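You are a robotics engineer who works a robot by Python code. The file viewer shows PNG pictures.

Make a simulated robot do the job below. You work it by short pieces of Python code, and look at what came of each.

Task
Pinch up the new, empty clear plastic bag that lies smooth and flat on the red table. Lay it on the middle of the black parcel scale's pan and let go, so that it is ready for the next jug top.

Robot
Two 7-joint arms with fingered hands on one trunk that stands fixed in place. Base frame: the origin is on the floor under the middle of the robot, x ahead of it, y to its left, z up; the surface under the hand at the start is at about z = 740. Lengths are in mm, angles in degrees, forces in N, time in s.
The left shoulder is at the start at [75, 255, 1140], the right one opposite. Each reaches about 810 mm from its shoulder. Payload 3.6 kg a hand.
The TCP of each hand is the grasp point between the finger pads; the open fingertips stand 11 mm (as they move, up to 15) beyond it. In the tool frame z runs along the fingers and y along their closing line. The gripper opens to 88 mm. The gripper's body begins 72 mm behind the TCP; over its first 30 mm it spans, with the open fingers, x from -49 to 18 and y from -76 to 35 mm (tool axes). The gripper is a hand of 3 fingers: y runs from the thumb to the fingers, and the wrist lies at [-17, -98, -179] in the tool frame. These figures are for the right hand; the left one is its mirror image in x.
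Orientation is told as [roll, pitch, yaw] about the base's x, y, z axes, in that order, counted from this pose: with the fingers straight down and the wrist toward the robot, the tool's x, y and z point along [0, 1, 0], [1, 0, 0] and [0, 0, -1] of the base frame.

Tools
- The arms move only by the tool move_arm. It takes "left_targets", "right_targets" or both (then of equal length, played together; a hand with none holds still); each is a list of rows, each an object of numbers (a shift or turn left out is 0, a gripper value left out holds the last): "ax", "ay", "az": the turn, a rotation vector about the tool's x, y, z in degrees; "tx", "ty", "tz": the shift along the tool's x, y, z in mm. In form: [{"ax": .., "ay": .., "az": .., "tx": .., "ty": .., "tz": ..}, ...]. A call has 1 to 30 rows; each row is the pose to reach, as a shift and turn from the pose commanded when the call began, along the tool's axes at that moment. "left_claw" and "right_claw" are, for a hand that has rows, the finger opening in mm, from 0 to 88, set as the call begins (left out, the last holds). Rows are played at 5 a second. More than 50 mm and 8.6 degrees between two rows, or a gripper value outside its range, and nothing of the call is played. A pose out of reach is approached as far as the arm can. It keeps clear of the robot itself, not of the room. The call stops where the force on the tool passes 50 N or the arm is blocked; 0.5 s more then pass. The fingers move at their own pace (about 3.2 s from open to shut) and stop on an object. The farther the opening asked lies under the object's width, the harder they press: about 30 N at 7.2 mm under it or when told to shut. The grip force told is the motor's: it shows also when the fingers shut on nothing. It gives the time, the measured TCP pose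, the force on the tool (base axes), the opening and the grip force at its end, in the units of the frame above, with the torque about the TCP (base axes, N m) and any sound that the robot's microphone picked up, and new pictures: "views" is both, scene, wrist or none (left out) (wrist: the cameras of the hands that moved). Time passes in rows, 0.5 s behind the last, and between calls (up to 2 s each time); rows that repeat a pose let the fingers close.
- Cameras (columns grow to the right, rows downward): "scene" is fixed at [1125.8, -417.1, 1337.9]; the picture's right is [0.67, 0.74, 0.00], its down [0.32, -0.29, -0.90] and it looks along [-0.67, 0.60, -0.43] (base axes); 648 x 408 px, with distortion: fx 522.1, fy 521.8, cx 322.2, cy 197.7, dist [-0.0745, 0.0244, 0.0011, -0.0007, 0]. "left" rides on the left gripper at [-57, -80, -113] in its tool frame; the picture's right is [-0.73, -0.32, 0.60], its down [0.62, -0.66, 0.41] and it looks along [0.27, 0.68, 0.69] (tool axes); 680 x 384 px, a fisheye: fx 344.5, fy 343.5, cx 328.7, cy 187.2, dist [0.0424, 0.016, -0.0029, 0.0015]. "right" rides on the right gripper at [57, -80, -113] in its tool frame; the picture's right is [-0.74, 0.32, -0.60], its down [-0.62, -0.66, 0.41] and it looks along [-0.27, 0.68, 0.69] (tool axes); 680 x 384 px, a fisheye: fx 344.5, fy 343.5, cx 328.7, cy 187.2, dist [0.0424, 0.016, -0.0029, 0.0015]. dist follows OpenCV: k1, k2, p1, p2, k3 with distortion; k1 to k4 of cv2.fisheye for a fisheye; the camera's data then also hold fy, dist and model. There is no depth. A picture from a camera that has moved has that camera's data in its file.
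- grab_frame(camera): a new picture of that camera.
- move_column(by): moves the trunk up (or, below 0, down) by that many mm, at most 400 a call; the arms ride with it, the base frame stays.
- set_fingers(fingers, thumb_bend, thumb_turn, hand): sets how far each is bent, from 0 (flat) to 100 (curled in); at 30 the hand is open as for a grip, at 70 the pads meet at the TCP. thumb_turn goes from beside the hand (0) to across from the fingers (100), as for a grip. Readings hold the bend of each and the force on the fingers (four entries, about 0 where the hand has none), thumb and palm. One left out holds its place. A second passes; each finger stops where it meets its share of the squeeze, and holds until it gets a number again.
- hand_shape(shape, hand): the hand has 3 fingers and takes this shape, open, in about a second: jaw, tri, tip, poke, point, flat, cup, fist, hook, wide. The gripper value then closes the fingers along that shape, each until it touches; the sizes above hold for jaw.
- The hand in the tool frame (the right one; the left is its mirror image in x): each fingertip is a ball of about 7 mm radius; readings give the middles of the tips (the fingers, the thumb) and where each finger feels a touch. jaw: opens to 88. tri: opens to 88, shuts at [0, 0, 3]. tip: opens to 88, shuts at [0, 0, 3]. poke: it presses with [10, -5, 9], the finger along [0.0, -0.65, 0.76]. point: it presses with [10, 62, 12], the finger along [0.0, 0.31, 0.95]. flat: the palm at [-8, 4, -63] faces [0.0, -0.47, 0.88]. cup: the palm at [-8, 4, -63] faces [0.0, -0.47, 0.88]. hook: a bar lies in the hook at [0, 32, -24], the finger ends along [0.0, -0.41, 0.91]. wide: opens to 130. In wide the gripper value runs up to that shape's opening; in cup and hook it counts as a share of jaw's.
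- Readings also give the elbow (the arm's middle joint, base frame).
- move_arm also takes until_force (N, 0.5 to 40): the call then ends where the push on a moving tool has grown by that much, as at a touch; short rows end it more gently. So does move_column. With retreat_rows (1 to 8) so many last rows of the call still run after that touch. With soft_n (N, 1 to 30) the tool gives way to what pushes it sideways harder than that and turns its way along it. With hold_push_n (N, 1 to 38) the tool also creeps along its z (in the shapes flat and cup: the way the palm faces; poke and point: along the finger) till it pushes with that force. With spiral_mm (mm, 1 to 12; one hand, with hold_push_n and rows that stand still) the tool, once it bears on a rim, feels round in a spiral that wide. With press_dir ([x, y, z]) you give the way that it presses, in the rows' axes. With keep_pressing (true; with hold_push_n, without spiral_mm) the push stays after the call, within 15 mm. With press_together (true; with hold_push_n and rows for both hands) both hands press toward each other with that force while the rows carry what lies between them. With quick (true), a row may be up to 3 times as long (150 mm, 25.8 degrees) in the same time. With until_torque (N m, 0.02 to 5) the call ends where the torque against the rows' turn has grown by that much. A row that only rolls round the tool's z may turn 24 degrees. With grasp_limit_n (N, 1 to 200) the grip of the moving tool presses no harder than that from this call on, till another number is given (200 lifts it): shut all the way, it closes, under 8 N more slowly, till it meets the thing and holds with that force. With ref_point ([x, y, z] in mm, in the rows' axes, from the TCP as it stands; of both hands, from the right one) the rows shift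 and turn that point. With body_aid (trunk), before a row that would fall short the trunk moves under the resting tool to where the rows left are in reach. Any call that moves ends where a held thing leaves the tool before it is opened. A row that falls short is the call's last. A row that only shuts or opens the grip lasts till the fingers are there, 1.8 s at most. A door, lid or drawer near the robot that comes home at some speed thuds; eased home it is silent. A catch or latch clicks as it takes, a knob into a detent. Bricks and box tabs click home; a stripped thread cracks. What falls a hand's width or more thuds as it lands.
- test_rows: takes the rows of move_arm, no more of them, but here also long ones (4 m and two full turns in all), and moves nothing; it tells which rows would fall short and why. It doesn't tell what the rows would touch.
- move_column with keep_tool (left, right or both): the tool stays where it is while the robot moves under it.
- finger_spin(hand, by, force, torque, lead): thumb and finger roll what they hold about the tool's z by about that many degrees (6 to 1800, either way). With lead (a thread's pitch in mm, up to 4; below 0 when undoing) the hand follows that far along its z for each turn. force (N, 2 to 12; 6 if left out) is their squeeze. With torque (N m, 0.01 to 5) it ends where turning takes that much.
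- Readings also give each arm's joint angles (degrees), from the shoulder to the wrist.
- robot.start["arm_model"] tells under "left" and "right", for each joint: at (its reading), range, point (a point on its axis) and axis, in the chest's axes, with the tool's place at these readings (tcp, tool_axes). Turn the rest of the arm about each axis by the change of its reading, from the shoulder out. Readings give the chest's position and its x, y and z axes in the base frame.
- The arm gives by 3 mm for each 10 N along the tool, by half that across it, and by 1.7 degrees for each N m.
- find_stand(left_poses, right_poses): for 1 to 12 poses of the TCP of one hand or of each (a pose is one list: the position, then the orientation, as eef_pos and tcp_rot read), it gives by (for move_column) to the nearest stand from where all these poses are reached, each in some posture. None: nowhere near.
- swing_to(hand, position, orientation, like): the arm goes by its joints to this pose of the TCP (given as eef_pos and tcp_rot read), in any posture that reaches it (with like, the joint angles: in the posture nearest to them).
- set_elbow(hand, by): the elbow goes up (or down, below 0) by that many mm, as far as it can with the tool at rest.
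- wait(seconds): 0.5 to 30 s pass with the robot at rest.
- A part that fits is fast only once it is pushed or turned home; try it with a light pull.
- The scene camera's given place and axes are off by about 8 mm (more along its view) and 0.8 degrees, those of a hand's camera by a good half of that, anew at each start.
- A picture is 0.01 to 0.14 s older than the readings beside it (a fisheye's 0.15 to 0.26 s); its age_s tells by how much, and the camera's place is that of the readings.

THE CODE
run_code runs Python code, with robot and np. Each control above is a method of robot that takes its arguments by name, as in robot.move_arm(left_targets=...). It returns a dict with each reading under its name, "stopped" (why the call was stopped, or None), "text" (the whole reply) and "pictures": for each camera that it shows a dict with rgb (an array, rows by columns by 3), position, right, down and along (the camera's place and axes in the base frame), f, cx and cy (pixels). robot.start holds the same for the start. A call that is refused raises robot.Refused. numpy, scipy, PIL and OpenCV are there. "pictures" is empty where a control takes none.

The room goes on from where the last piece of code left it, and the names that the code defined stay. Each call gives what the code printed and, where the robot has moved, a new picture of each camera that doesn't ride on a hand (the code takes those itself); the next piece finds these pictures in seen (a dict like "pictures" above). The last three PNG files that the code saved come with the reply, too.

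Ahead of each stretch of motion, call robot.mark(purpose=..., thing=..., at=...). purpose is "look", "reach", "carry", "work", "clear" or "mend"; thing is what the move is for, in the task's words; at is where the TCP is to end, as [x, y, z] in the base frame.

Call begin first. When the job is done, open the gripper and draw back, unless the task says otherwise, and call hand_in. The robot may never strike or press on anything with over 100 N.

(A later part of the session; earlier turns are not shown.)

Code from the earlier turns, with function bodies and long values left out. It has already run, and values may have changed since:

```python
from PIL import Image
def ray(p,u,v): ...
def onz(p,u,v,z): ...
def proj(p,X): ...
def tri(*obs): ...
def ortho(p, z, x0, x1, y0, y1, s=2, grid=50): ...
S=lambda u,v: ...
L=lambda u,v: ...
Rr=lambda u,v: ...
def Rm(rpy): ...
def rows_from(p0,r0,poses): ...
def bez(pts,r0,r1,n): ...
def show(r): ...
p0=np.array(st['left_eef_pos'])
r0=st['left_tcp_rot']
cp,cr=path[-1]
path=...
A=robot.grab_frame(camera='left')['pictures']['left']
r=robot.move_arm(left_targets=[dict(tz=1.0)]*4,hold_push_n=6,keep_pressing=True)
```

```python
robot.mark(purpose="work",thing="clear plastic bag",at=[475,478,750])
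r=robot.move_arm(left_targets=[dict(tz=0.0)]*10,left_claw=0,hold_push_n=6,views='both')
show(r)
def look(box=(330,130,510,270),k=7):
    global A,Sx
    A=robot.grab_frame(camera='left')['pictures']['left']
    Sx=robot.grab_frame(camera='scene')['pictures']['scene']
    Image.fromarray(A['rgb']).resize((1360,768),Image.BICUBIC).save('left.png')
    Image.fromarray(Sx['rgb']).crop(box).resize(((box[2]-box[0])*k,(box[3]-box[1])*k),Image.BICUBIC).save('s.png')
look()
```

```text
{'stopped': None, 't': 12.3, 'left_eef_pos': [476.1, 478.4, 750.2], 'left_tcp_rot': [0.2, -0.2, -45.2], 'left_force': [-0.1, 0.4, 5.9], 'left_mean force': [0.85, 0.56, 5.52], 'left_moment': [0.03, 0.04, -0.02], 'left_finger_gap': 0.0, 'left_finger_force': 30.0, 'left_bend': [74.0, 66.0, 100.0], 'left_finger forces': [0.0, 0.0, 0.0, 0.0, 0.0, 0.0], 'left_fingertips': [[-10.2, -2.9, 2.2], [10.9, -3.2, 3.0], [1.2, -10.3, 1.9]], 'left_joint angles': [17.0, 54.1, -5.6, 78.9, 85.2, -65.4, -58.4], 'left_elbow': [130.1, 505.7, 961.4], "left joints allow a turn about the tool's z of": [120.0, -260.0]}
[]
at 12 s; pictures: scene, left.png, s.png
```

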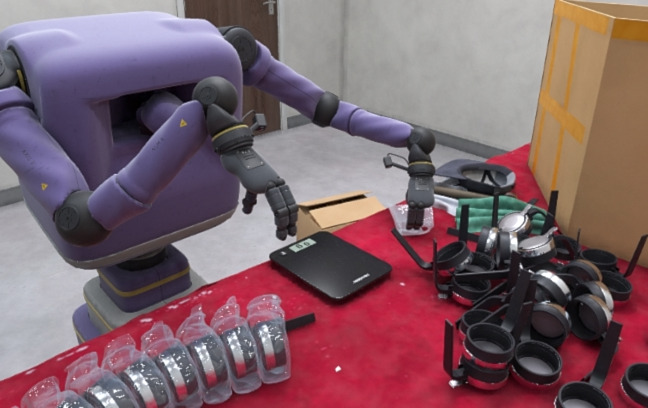

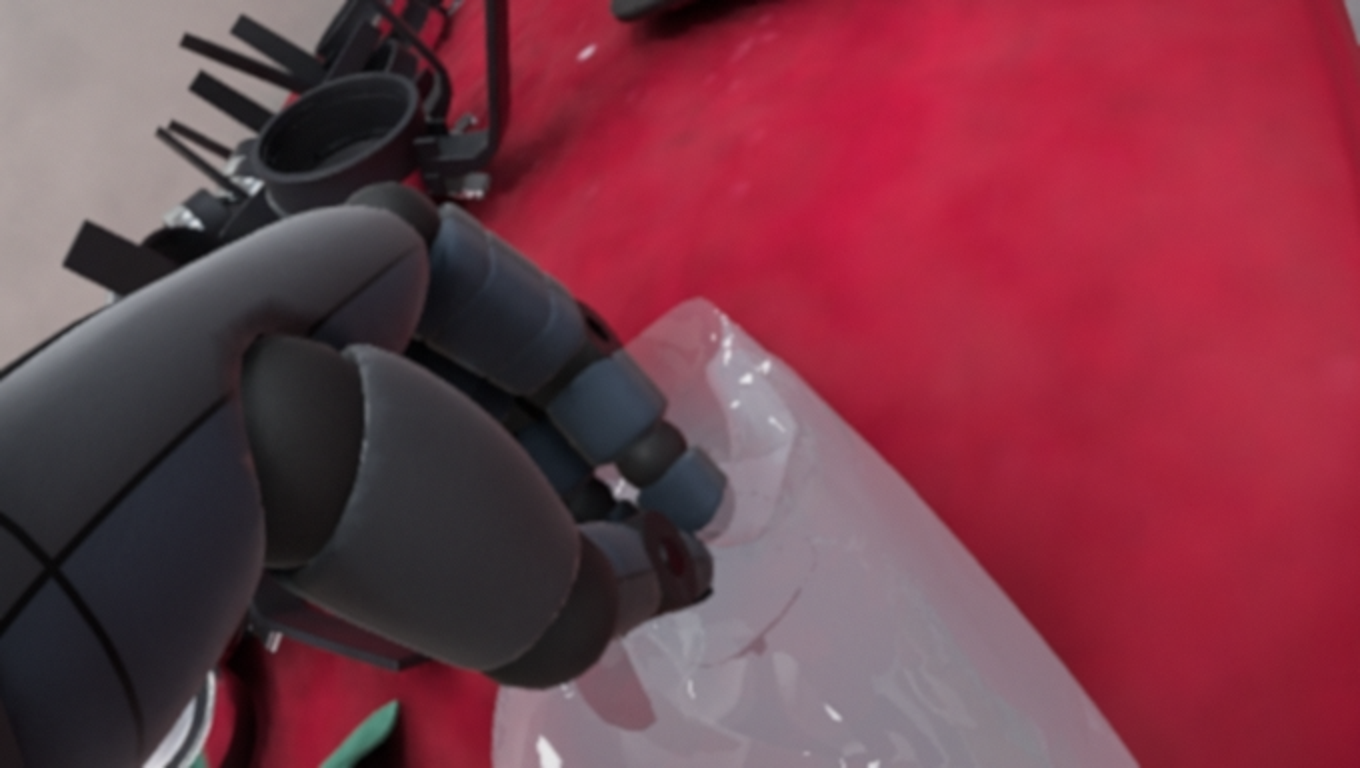

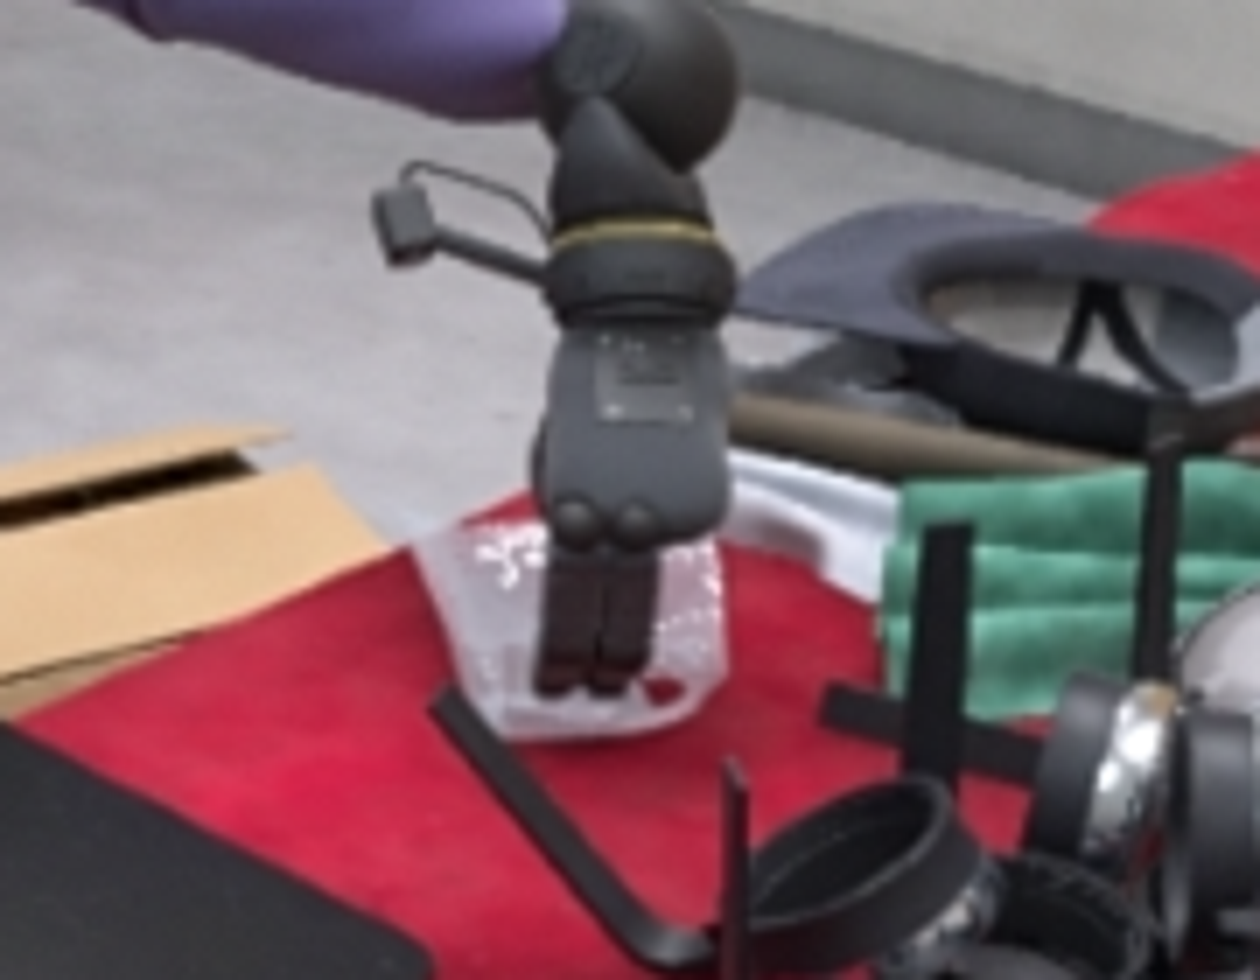

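```python
robot.mark(purpose="carry",thing="clear plastic bag",at=[462,450,860])
cp=np.array([475.8,478.6,748.5]); cr=[0,0,-45]
path=bez([cp,[476,479,830],[462,450,860]],cr,[0,0,-40],8)
r=robot.move_arm(left_targets=rows_from(cp,cr,path))
cp,cr=path[-1]
show(r); look()
```

```text
{'stopped': None, 't': 14.2, 'left_eef_pos': [460.9, 449.1, 859.1], 'left_tcp_rot': [0.0, 0.0, -40.1], 'left_force': [-0.6, -0.1, 0.5], 'left_moment': [0.03, 0.02, 0.0], 'left_finger_gap': 0.0, 'left_finger_force': 29.9, 'left_bend': [75.0, 67.0, 100.0], 'left_finger forces': [0.0, 0.0, 0.0, 0.0, 0.1, 0.1], 'left_fingertips': [[-10.2, -2.9, 2.2], [10.9, -3.2, 3.0], [0.9, -9.1, 1.3]], 'left_joint angles': [9.1, 64.5, 4.1, 100.7, 85.7, -67.7, -34.6], 'left_elbow': [106.4, 538.6, 1004.7], "left joints allow a turn about the tool's z of": [150.0, -110.0]}
[]
at 14 s; pictures: scene, left.png, s.png
```

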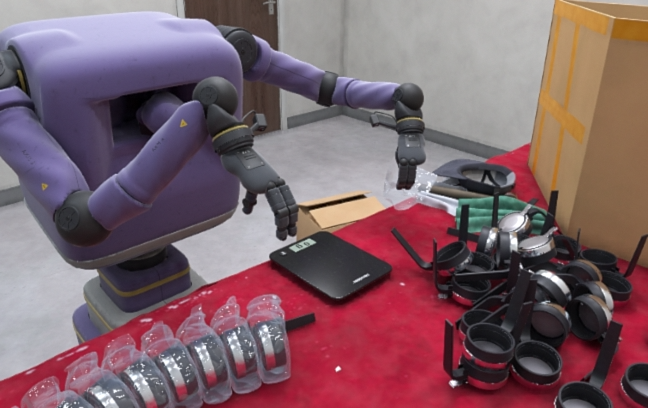

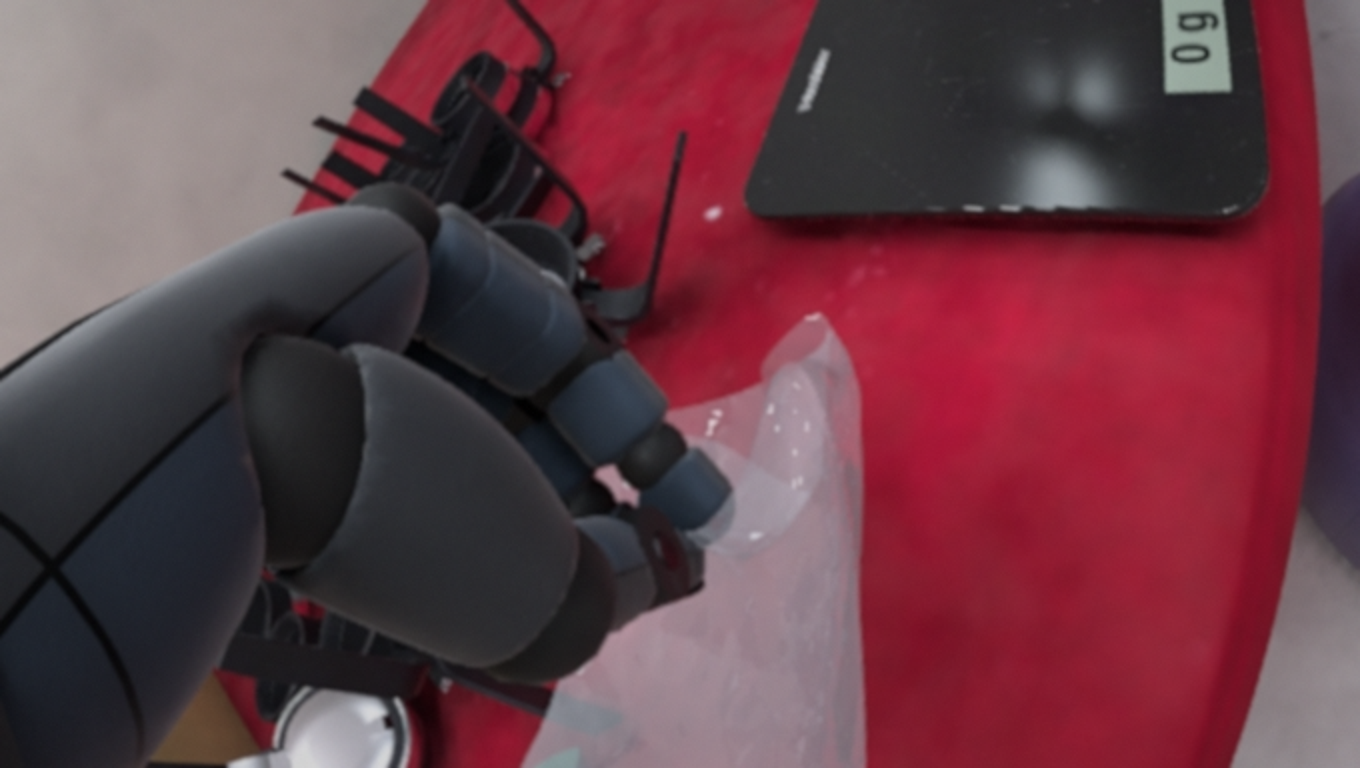

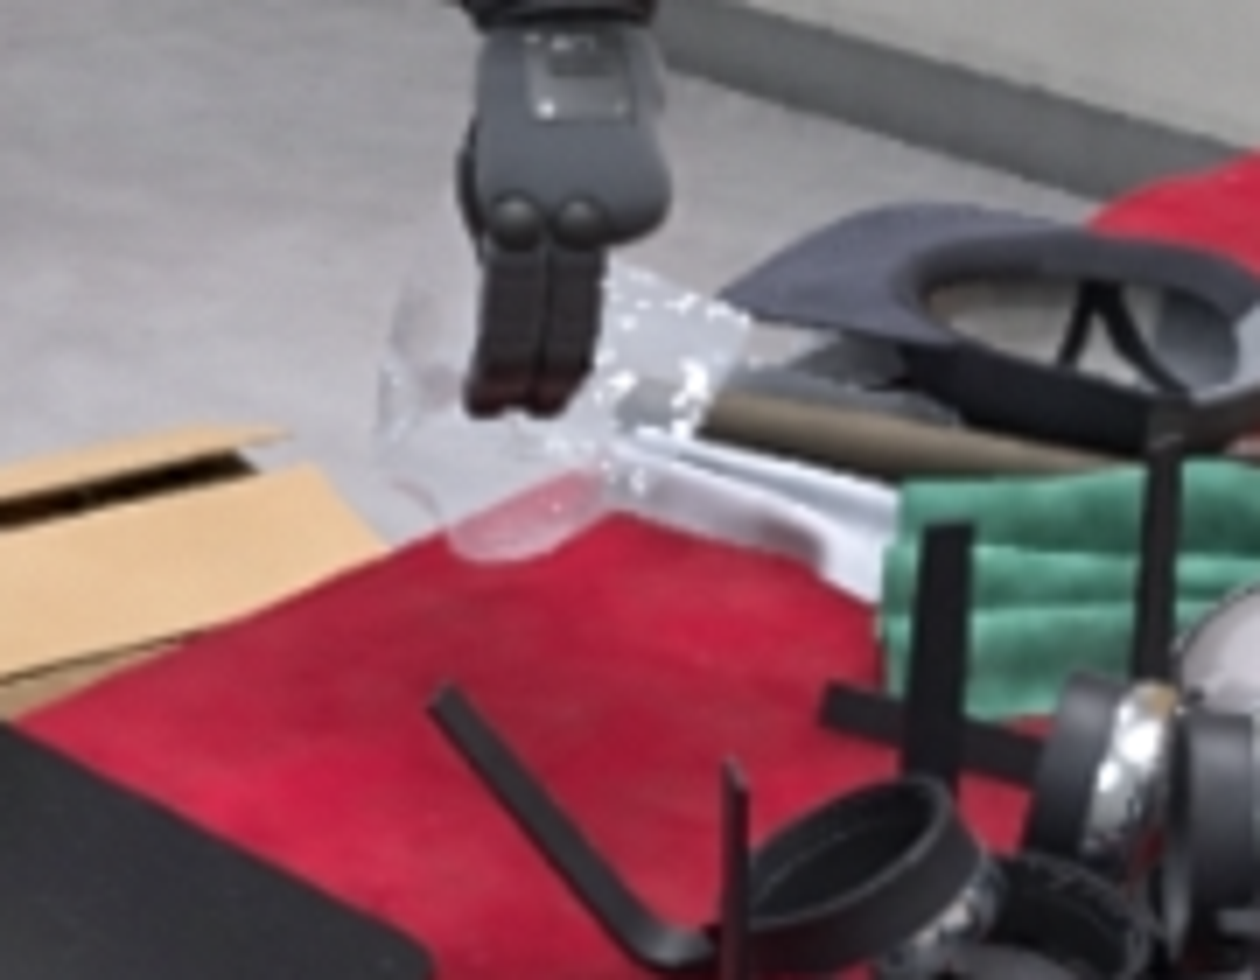

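```python
robot.mark(purpose="carry",thing="clear plastic bag",at=[480,215,772])
path=bez([cp,[440,340,875],[450,215,870],[475,215,830]],cr,[0,0,0],13)
rows=rows_from(cp,cr,path)
t=robot.test_rows(left_targets=rows)['text']; print(t)
if 'every row is in reach' in t:
    r=robot.move_arm(left_targets=rows)
    cp,cr=path[-1]
    show(r); look((250,170,430,310))
```

```text
every row is in reach
left fingertips at the last pose, as now bent (base frame): [[471.0, 204.0, 828.0], [471.0, 224.0, 828.0], [465.0, 215.0, 829.0]]
{'stopped': None, 't': 17.1, 'left_eef_pos': [473.9, 213.8, 829.4], 'left_tcp_rot': [-0.2, -0.1, -0.1], 'left_force': [0.3, -0.1, 0.2], 'left_moment': [0.0, 0.0, 0.0], 'left_finger_gap': 0.0, 'left_finger_force': 29.9, 'left_bend': [75.0, 67.0, 100.0], 'left_finger forces': [0.1, 0.0, 0.1, 0.1, 0.0, 0.0], 'left_fingertips': [[-10.2, -2.9, 2.2], [10.9, -3.2, 3.0], [0.9, -9.1, 1.3]], 'left_joint angles': [26.6, 33.8, -30.3, 126.1, 17.0, -91.1, 41.8], 'left_elbow': [182.4, 413.7, 892.7], "left joints allow a turn about the tool's z of": [230.0, -40.0]}
[]
at 17 s; pictures: scene, left.png, s.png
```

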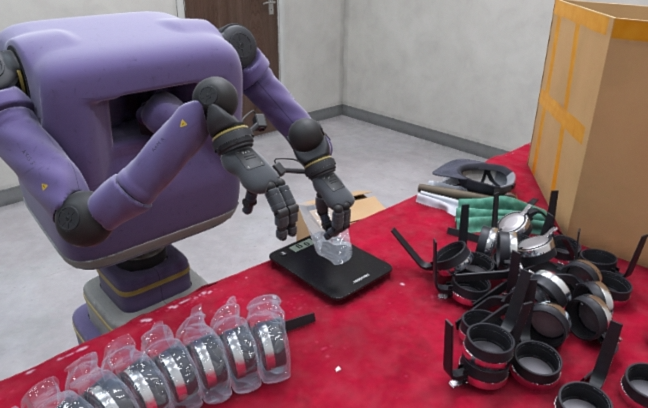

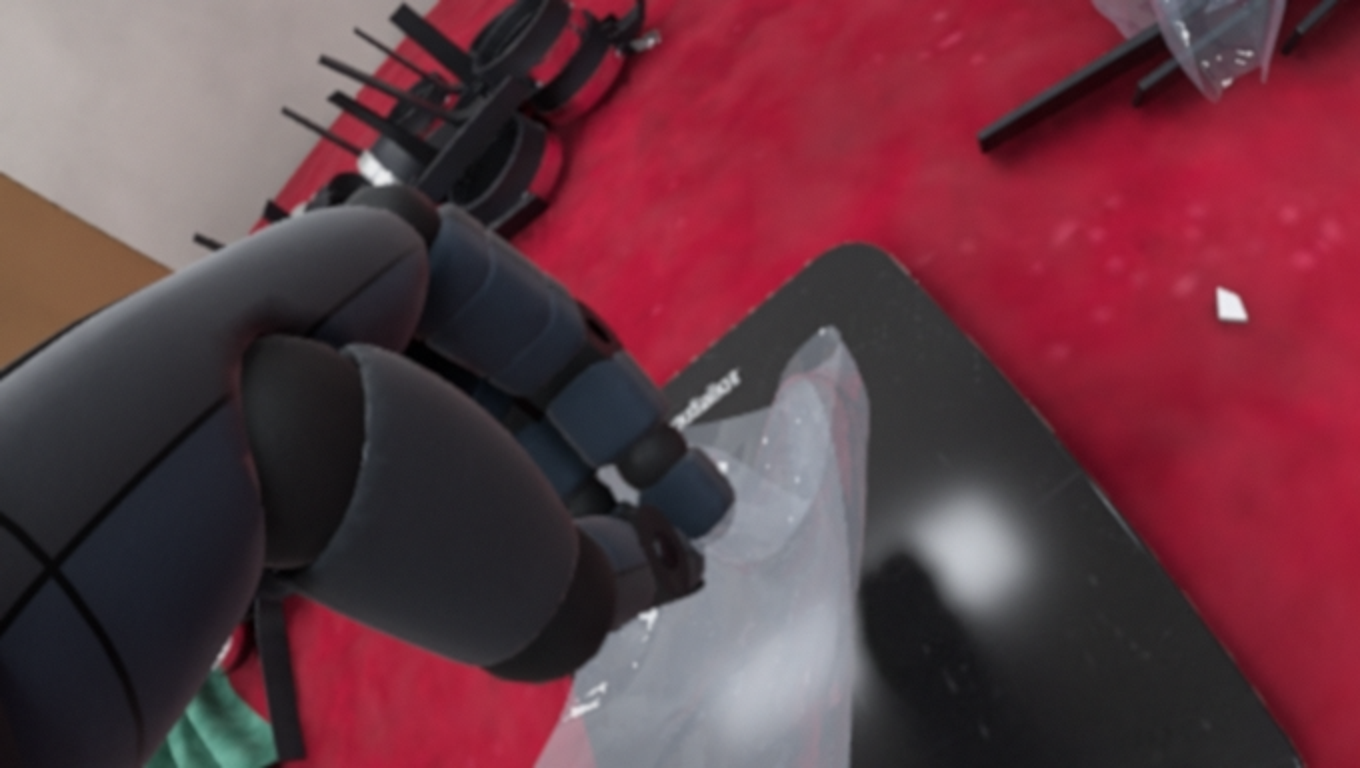

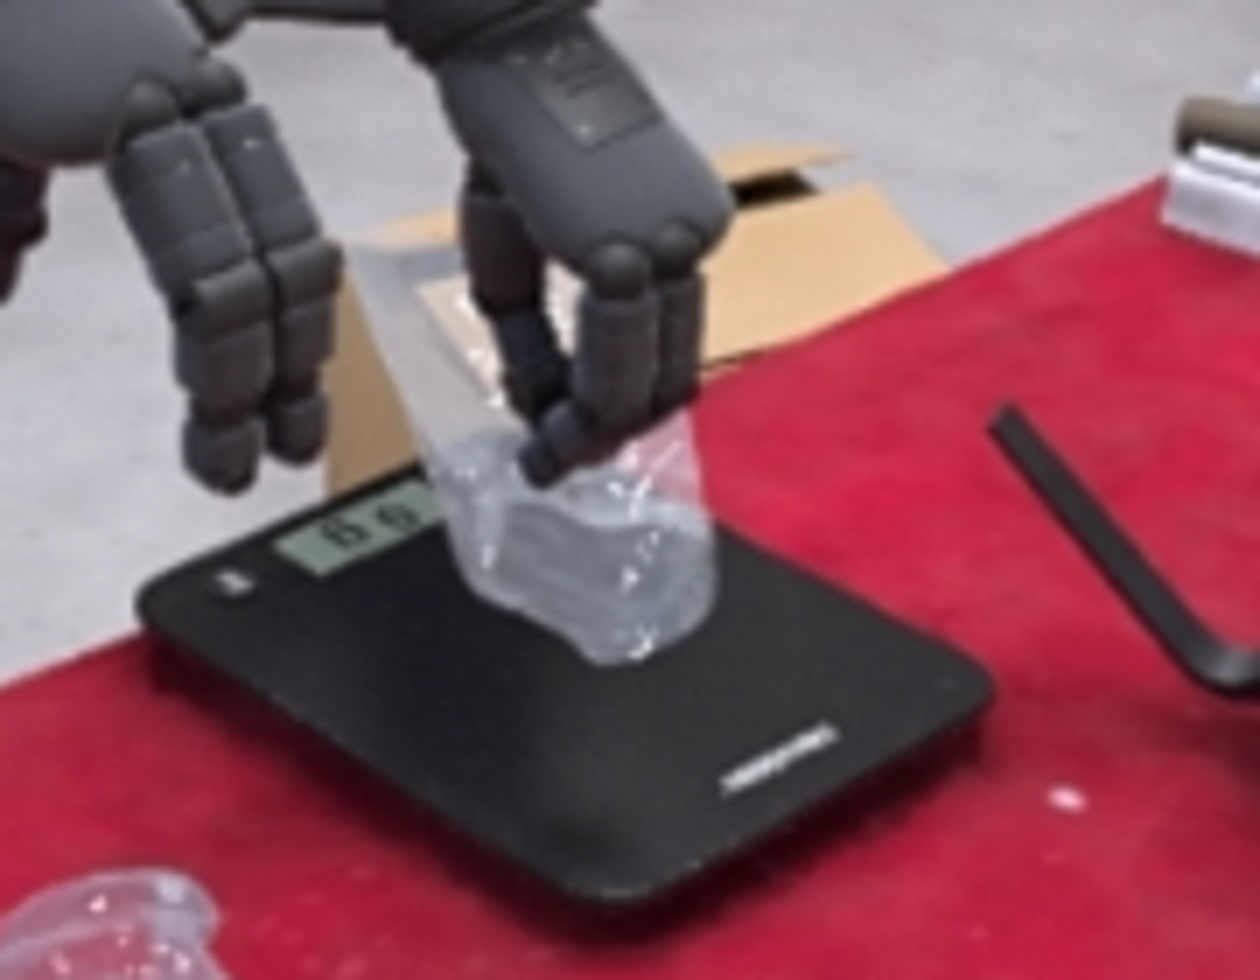

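```python
def totool(p,pos,rpy):
    R=Rm(rpy); q=dict(p); q['position']=R.T@(p['position']-np.array(pos))
    for k in('right','down','along'): q[k]=R.T@p[k]
    return q
pos1,rp1=[460.9,449.1,859.1],[0,0,-40.1]; pos2,rp2=[473.9,213.8,829.4],[-0.2,-0.1,-0.1]
c1=totool(Sx,pos1,rp1); c2=totool(Sx,pos2,rp2); cw=totool(A,pos2,rp2)
print('tip px1',(proj(c1,[[-10.2,-2.9,2.2],[10.9,-3.2,3]])-[330,130]+.5)*7)
print('tip px2',(proj(c2,[[-10.2,-2.9,2.2],[10.9,-3.2,3]])-[250,170]+.5)*7)
print('tip w',(proj(cw,[[-10.2,-2.9,2.2],[0.9,-9.1,1.3]])+.5)*2)
B=robot.grab_frame(camera='right')['pictures']['right']
Image.fromarray(B['rgb']).resize((1360,768),Image.BICUBIC).save('right.png')
ims=[robot.grab_frame(camera='scene')['pictures']['scene']['rgb'].astype(float) for i in range(6)]
Sm=dict(Sx); Sm['rgb']=np.mean(ims,0).astype(np.uint8)
Image.fromarray(Sm['rgb']).crop((285,190,375,275)).resize((1080,1020),Image.LANCZOS).save('s.png')
Image.fromarray(np.hstack([ortho(Sm,815,320,600,100,350,s=2),ortho(A,815,320,600,100,350,s=2),ortho(A,759,320,600,100,350,s=2)])).save('o.png')
```

```text
tip px1 [[532.35304893 398.96886405]
 [596.57745979 400.02765144]]
tip px2 [[590.76804696 465.76958767]
 [643.82821486 443.76447281]]
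tip w [[699.53261431 495.30146955]
 [667.86392177 546.36460467]]
at 20 s; pictures: right.png, s.png, o.png
```

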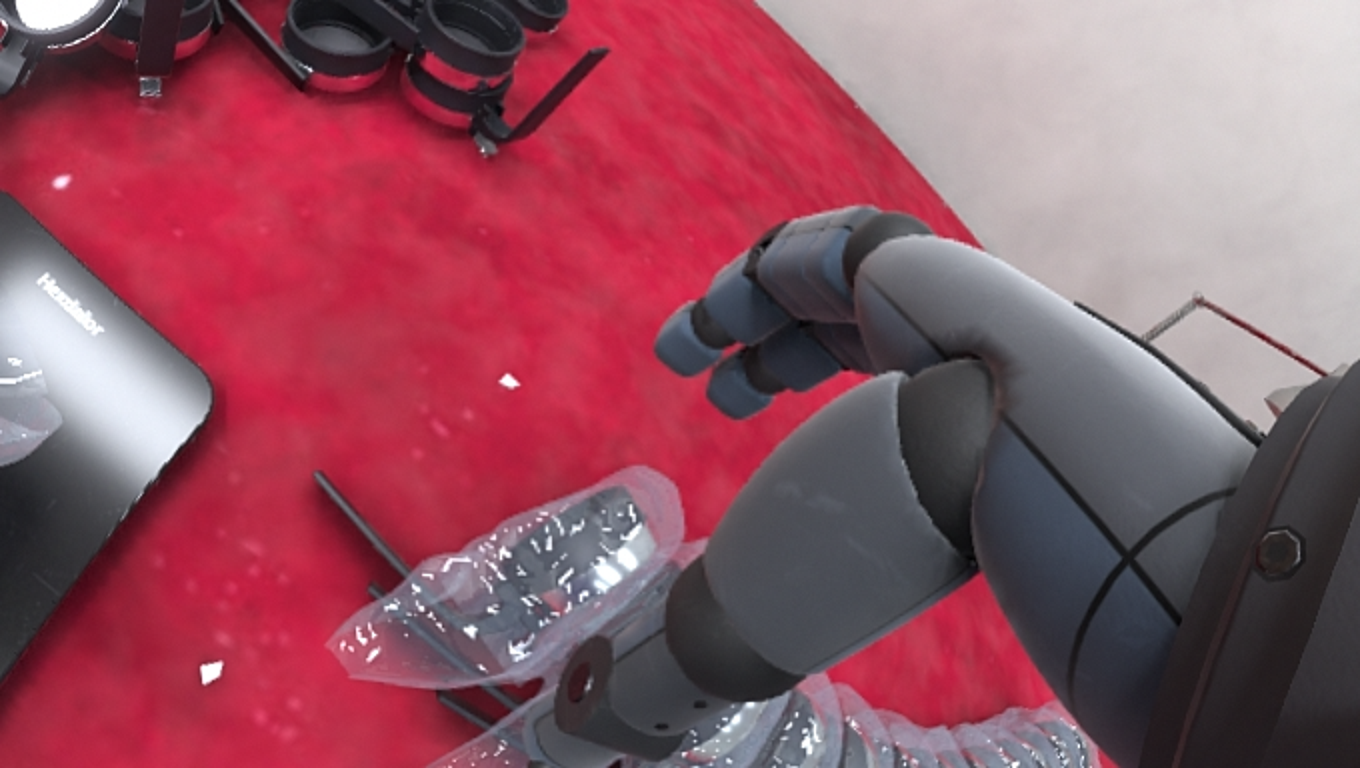

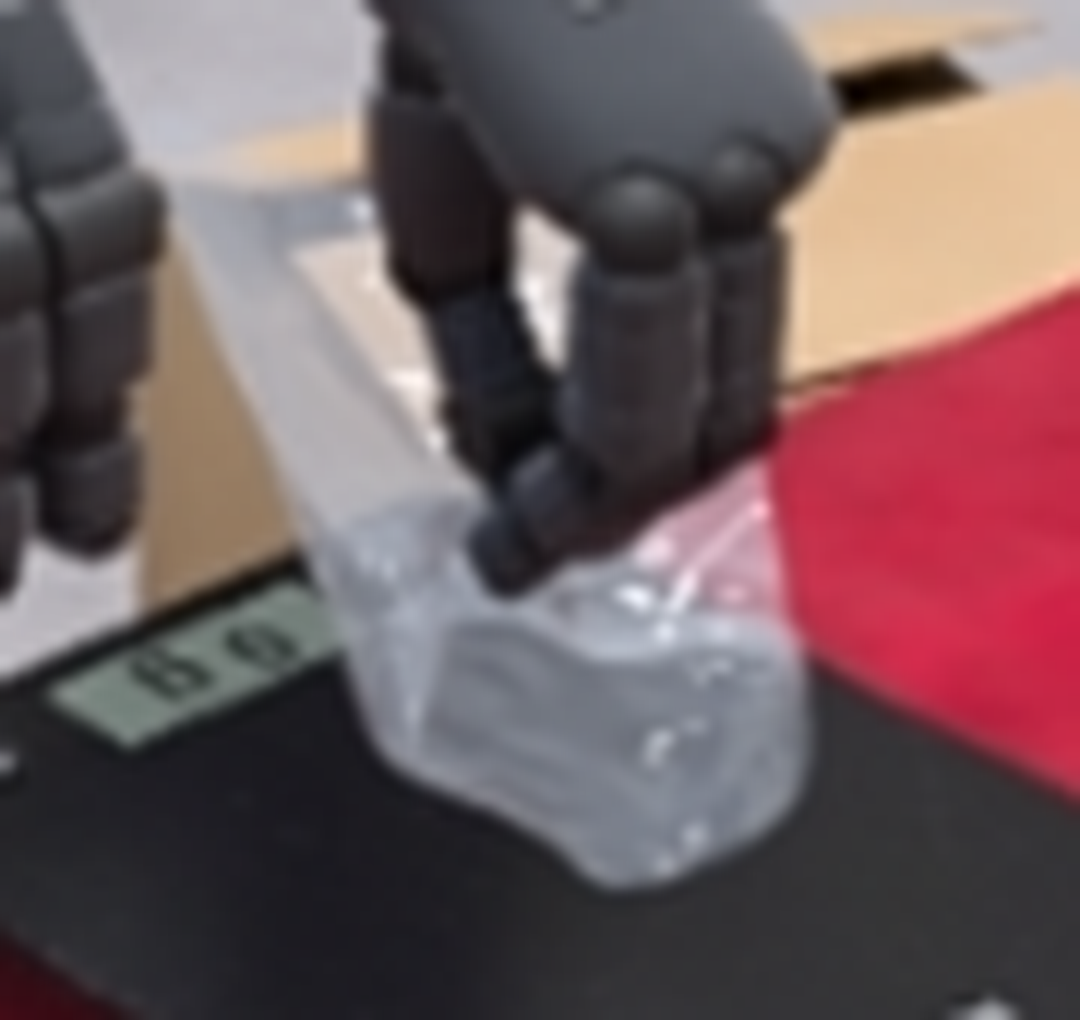

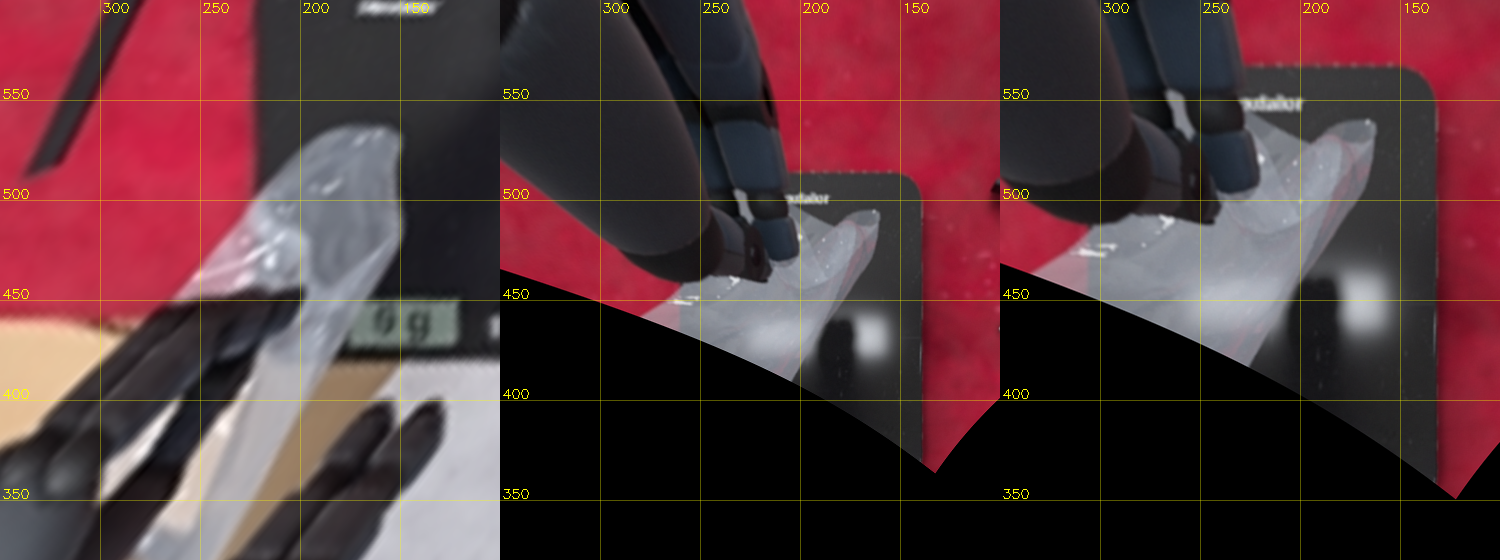

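```python
Sc=dict(Sx); Sc['cx']=Sx['cx']-6.6
c1=totool(Sc,pos1,rp1); c2=totool(Sc,pos2,rp2); cb=totool(B,pos2,rp2)
s1=lambda u,v:(c1,330+(u+.5)/7-.5,130+(v+.5)/7-.5)
s2=lambda u,v:(c2,250+(u+.5)/7-.5,170+(v+.5)/7-.5)
w=lambda u,v:(cw,(u+.5)/2-.5,(v+.5)/2-.5)
b=lambda u,v:(cb,(u+.5)/2-.5,(v+.5)/2-.5)
FR=tri(w(828,327),b(62,420),s2(470,588)); print('FR',FR,tri(w(828,327),b(62,420)))
print('RR',tri(s1(420,235),s2(338,243)))
# long edge: plane from the wrist camera, cut by scene rays
o,d1=ray(*w(862,560)); _,d2=ray(*w(850,765)); n=np.cross(d1,d2)
for q in [(338,243),(380,355),(420,460),(450,545)]:
    oo,dd=ray(*s2(*q)); X=oo+dd*((o-oo)@n)/(dd@n); print(q,X.round(),np.linalg.norm(X-FR[0]).round())
for z in (-40,-30,-20,-10,0,10,20,30):
    a=onz(*s2(338,243),z); c=onz(*s1(752,322),z)
    print(z,a.round(),np.linalg.norm(a-FR[0]).round(),((proj(c1,a)-[330,130]+.5)*7).round(),'|',c.round(),((proj(c2,c)-[250,170]+.5)*7).round())
print('front low',tri(s1(490,560),s2(615,662)))
```

```text
FR (array([-55. ,  20.3,  13.9]), [2.8, 2.4, 3.1]) (array([-52.5,  24.2,  19.9]), [0.6, 0.6])
RR (array([-17.5, -84.6, -31.1]), [8.5, 8.5])
(338, 243) [  35. -147.   -1.] 190.0
(380, 355) [  13. -101.   13.] 139.0
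(420, 460) [ -5. -62.  27.] 98.0
(450, 545) [-26. -25.  32.] 57.0
-40 [-16. -85. -40.] 124.0 [[433. 187.]] | [ 63.  36. -40.] [[829. 300.]]
-30 [  -3. -101.  -30.] 139.0 [[462. 197.]] | [ 70.  12. -30.] [[784. 297.]]
-20 [  10. -117.  -20.] 155.0 [[490. 207.]] | [ 77. -11. -20.] [[741. 294.]]
-10 [  23. -133.  -10.] 174.0 [[517. 217.]] | [ 84. -35. -10.] [[700. 291.]]
0 [  36. -149.    0.] 193.0 [[543. 227.]] | [ 91. -58.   0.] [[660. 288.]]
10 [  50. -164.   10.] 212.0 [[569. 236.]] | [ 97. -82.  10.] [[623. 285.]]
20 [  63. -180.   20.] 233.0 [[593. 245.]] | [ 104. -105.   20.] [[586. 282.]]
30 [  76. -196.   30.] 254.0 [[617. 254.]] | [ 111. -129.   30.] [[552. 279.]]
front low (array([-13. ,  30.5,  47.1]), [3.1, 3.1])
at 20 s; pictures: none, as the robot has not moved
```

```python
robot.mark(purpose="carry",thing="clear plastic bag",at=[506,206,775])
path=bez([cp,[515,208,828],[528,206,815],[509,206,785]],cr,[0,0,22],10)
# finish the turn before the film touches
path=[(p,[0,0,22*(0.5-0.5*np.cos(np.pi*min(1,(i+1)/7)))]) for i,(p,_) in enumerate(path)]
rows=rows_from(cp,cr,path)
t=robot.test_rows(left_targets=rows)['text']; print(t)
if 'every row is in reach' in t:
    r=robot.move_arm(left_targets=rows)
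    cp,cr=path[-1]
    show(r); look((250,180,430,320))
    B=robot.grab_frame(camera='right')['pictures']['right']
    Sc=dict(Sx); Sc['cx']-=6.6
    Image.fromarray(np.hstack([ortho(q,759,320,600,90,340,s=2) for q in (Sc,A,B)])).save('o.png')
```

```text
every row is in reach
left fingertips at the last pose, as now bent (base frame): [[509.0, 195.0, 783.0], [501.0, 213.0, 783.0], [499.0, 202.0, 784.0]]
{'stopped': None, 't': 21.9, 'left_eef_pos': [507.3, 205.5, 784.3], 'left_tcp_rot': [0.1, -0.1, 22.1], 'left_force': [0.4, -0.9, 0.1], 'left_moment': [-0.06, 0.0, 0.01], 'left_finger_gap': 0.0, 'left_finger_force': 29.7, 'left_bend': [75.0, 67.0, 100.0], 'left_finger forces': [0.0, 0.1, 0.1, 0.1, 0.1, 0.0], 'left_fingertips': [[-10.2, -2.9, 2.2], [10.9, -3.2, 3.0], [1.1, -7.6, 0.7]], 'left_joint angles': [28.2, 22.8, -34.4, 112.8, -0.8, -95.5, 56.8], 'left_elbow': [196.5, 362.7, 874.1], "left joints allow a turn about the tool's z of": [240.0, -60.0]}
[]
at 22 s; pictures: scene, left.png, s.png, o.png
```

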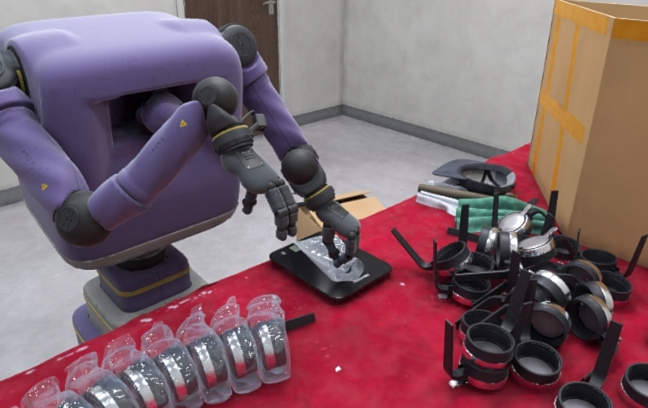

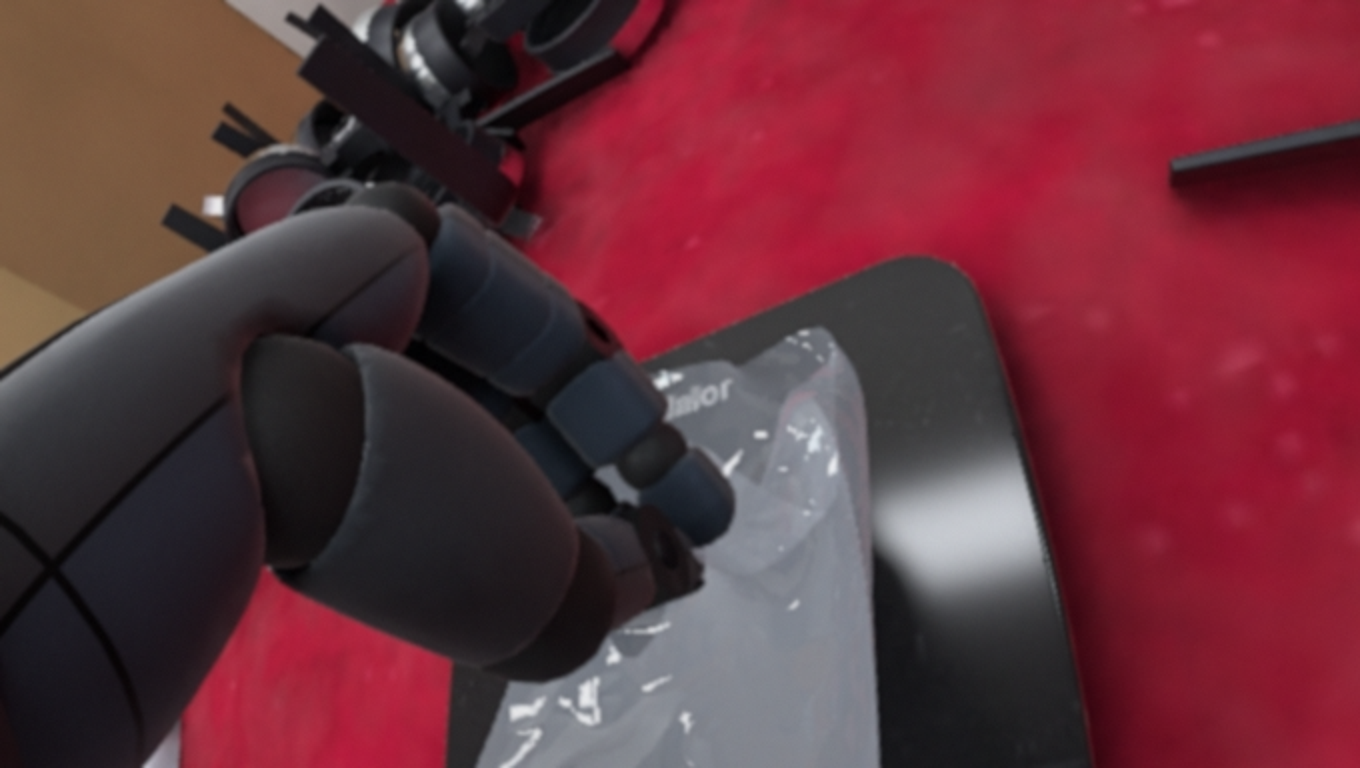

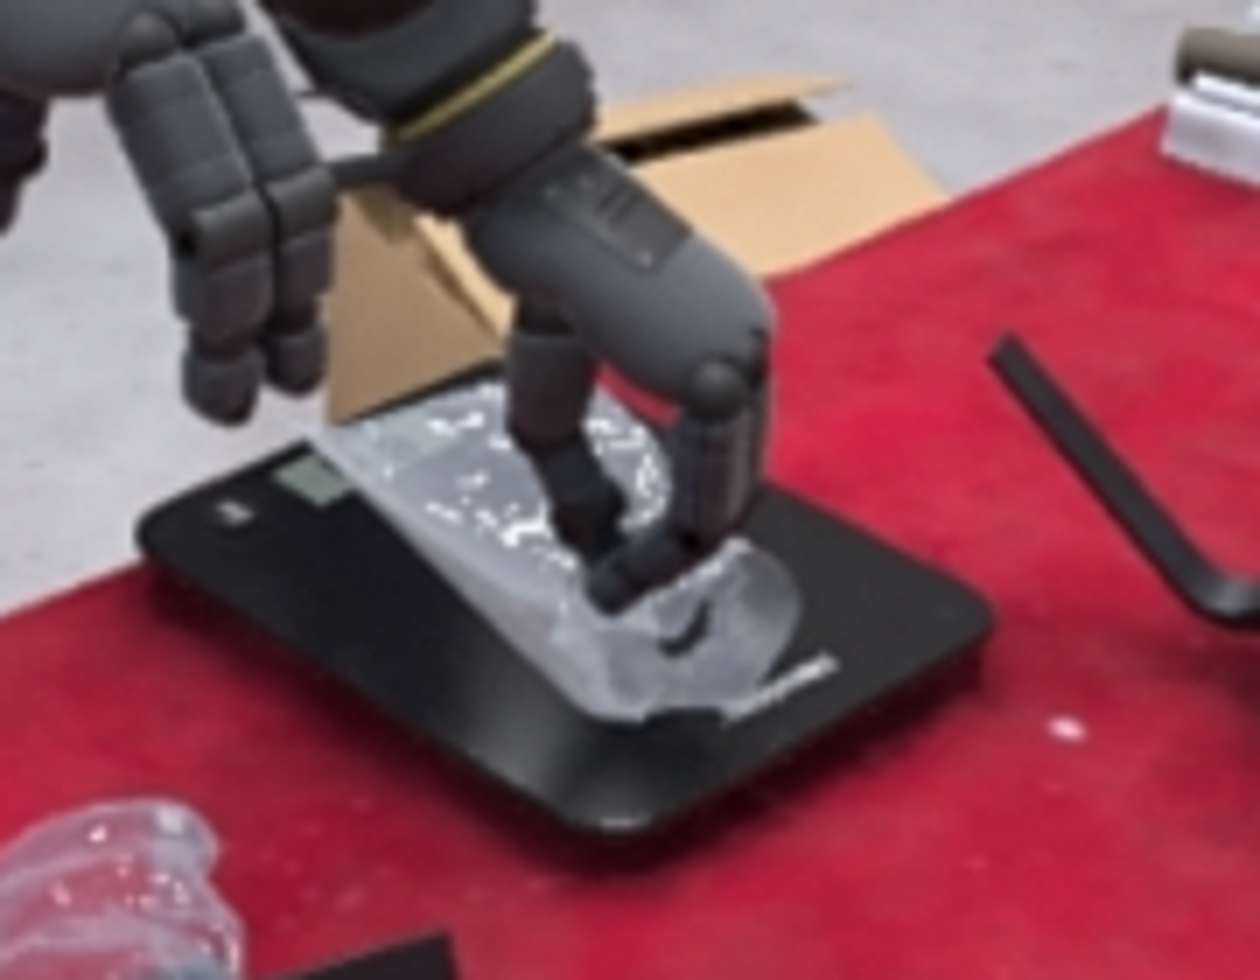

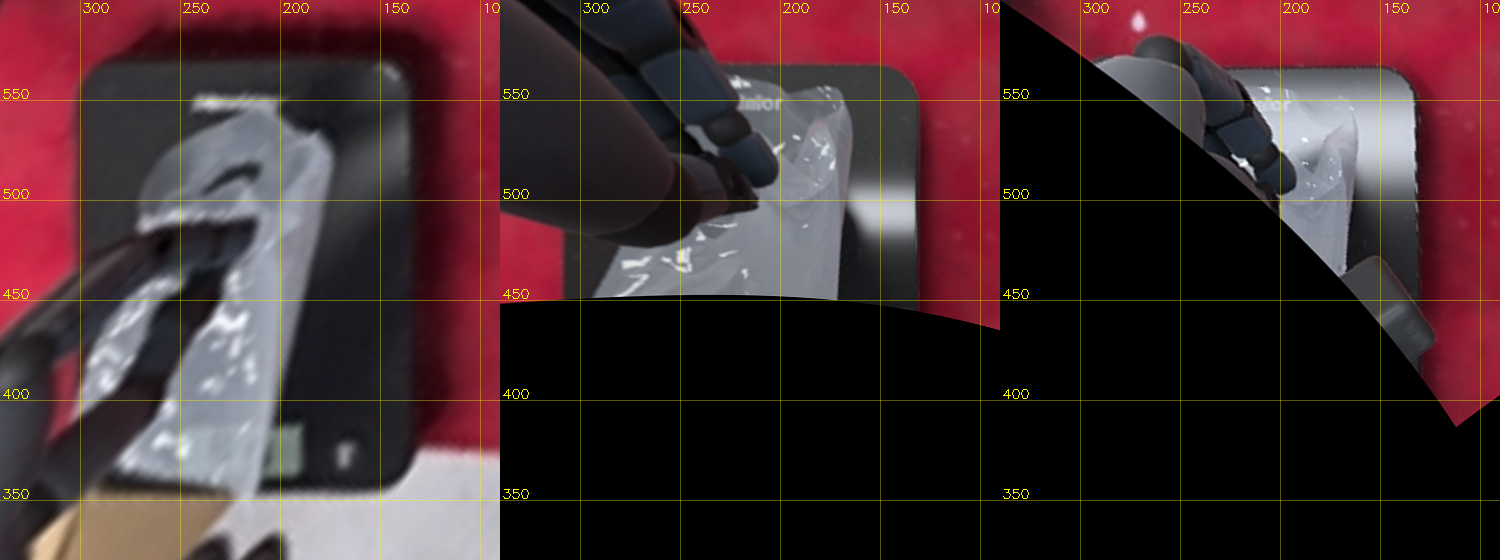

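```python
robot.mark(purpose="carry",thing="clear plastic bag",at=[505,199,775])
path=bez([cp,[506,200,783],[505,199,775]],cr,[0,0,27],4)
r=robot.move_arm(left_targets=rows_from(cp,cr,path)); cp,cr=path[-1]
show(r)
robot.mark(purpose="clear",thing="clear plastic bag",at=[505,199,775])
r=robot.move_arm(left_targets=[dict(tz=0.0)],left_claw=50)
show(r); look((250,180,430,320))
B=robot.grab_frame(camera='right')['pictures']['right']
Sc=dict(Sx); Sc['cx']-=6.6
Image.fromarray(np.hstack([ortho(q,759,320,600,90,340,s=2) for q in (Sc,A,B)])).save('o.png')
```

```text
{'stopped': None, 't': 23.8, 'left_eef_pos': [503.2, 197.7, 775.6], 'left_tcp_rot': [-0.3, 0.2, 26.7], 'left_force': [-0.4, -0.6, -0.5], 'left_moment': [0.02, -0.03, 0.0], 'left_finger_gap': 0.0, 'left_finger_force': 29.9, 'left_bend': [75.0, 67.0, 100.0], 'left_finger forces': [0.0, 0.1, 0.0, 0.0, 0.0, 0.0], 'left_fingertips': [[-10.2, -2.9, 2.2], [10.9, -3.2, 3.0], [1.1, -7.6, 0.7]], 'left_joint angles': [27.5, 20.3, -35.3, 111.5, -4.8, -97.4, 60.7], 'left_elbow': [194.4, 346.5, 864.9], "left joints allow a turn about the tool's z of": [250.0, -50.0]}
[]
{'stopped': None, 't': 24.9, 'left_eef_pos': [503.3, 197.9, 775.6], 'left_tcp_rot': [-0.2, 0.3, 26.9], 'left_force': [0.0, -0.1, 0.9], 'left_mean force': [-0.07, 0.01, 0.23], 'left_moment': [-0.02, 0.0, 0.01], 'left_finger_gap': 50.1, 'left_finger_force': 0.1, 'left_bend': [47.0, 47.0, 100.0], 'left_finger forces': [0.1, 0.0, 0.1, 0.0, 0.1, 0.1], 'left_fingertips': [[-10.0, 31.8, 3.5], [9.7, 31.9, 3.9], [0.1, -33.9, 2.9]], 'left_joint angles': [27.5, 20.3, -35.3, 111.4, -4.8, -97.4, 60.7], 'left_elbow': [194.4, 346.5, 864.9], "left joints allow a turn about the tool's z of": [250.0, -50.0]}
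[]
at 25 s; pictures: scene, left.png, s.png, o.png
```

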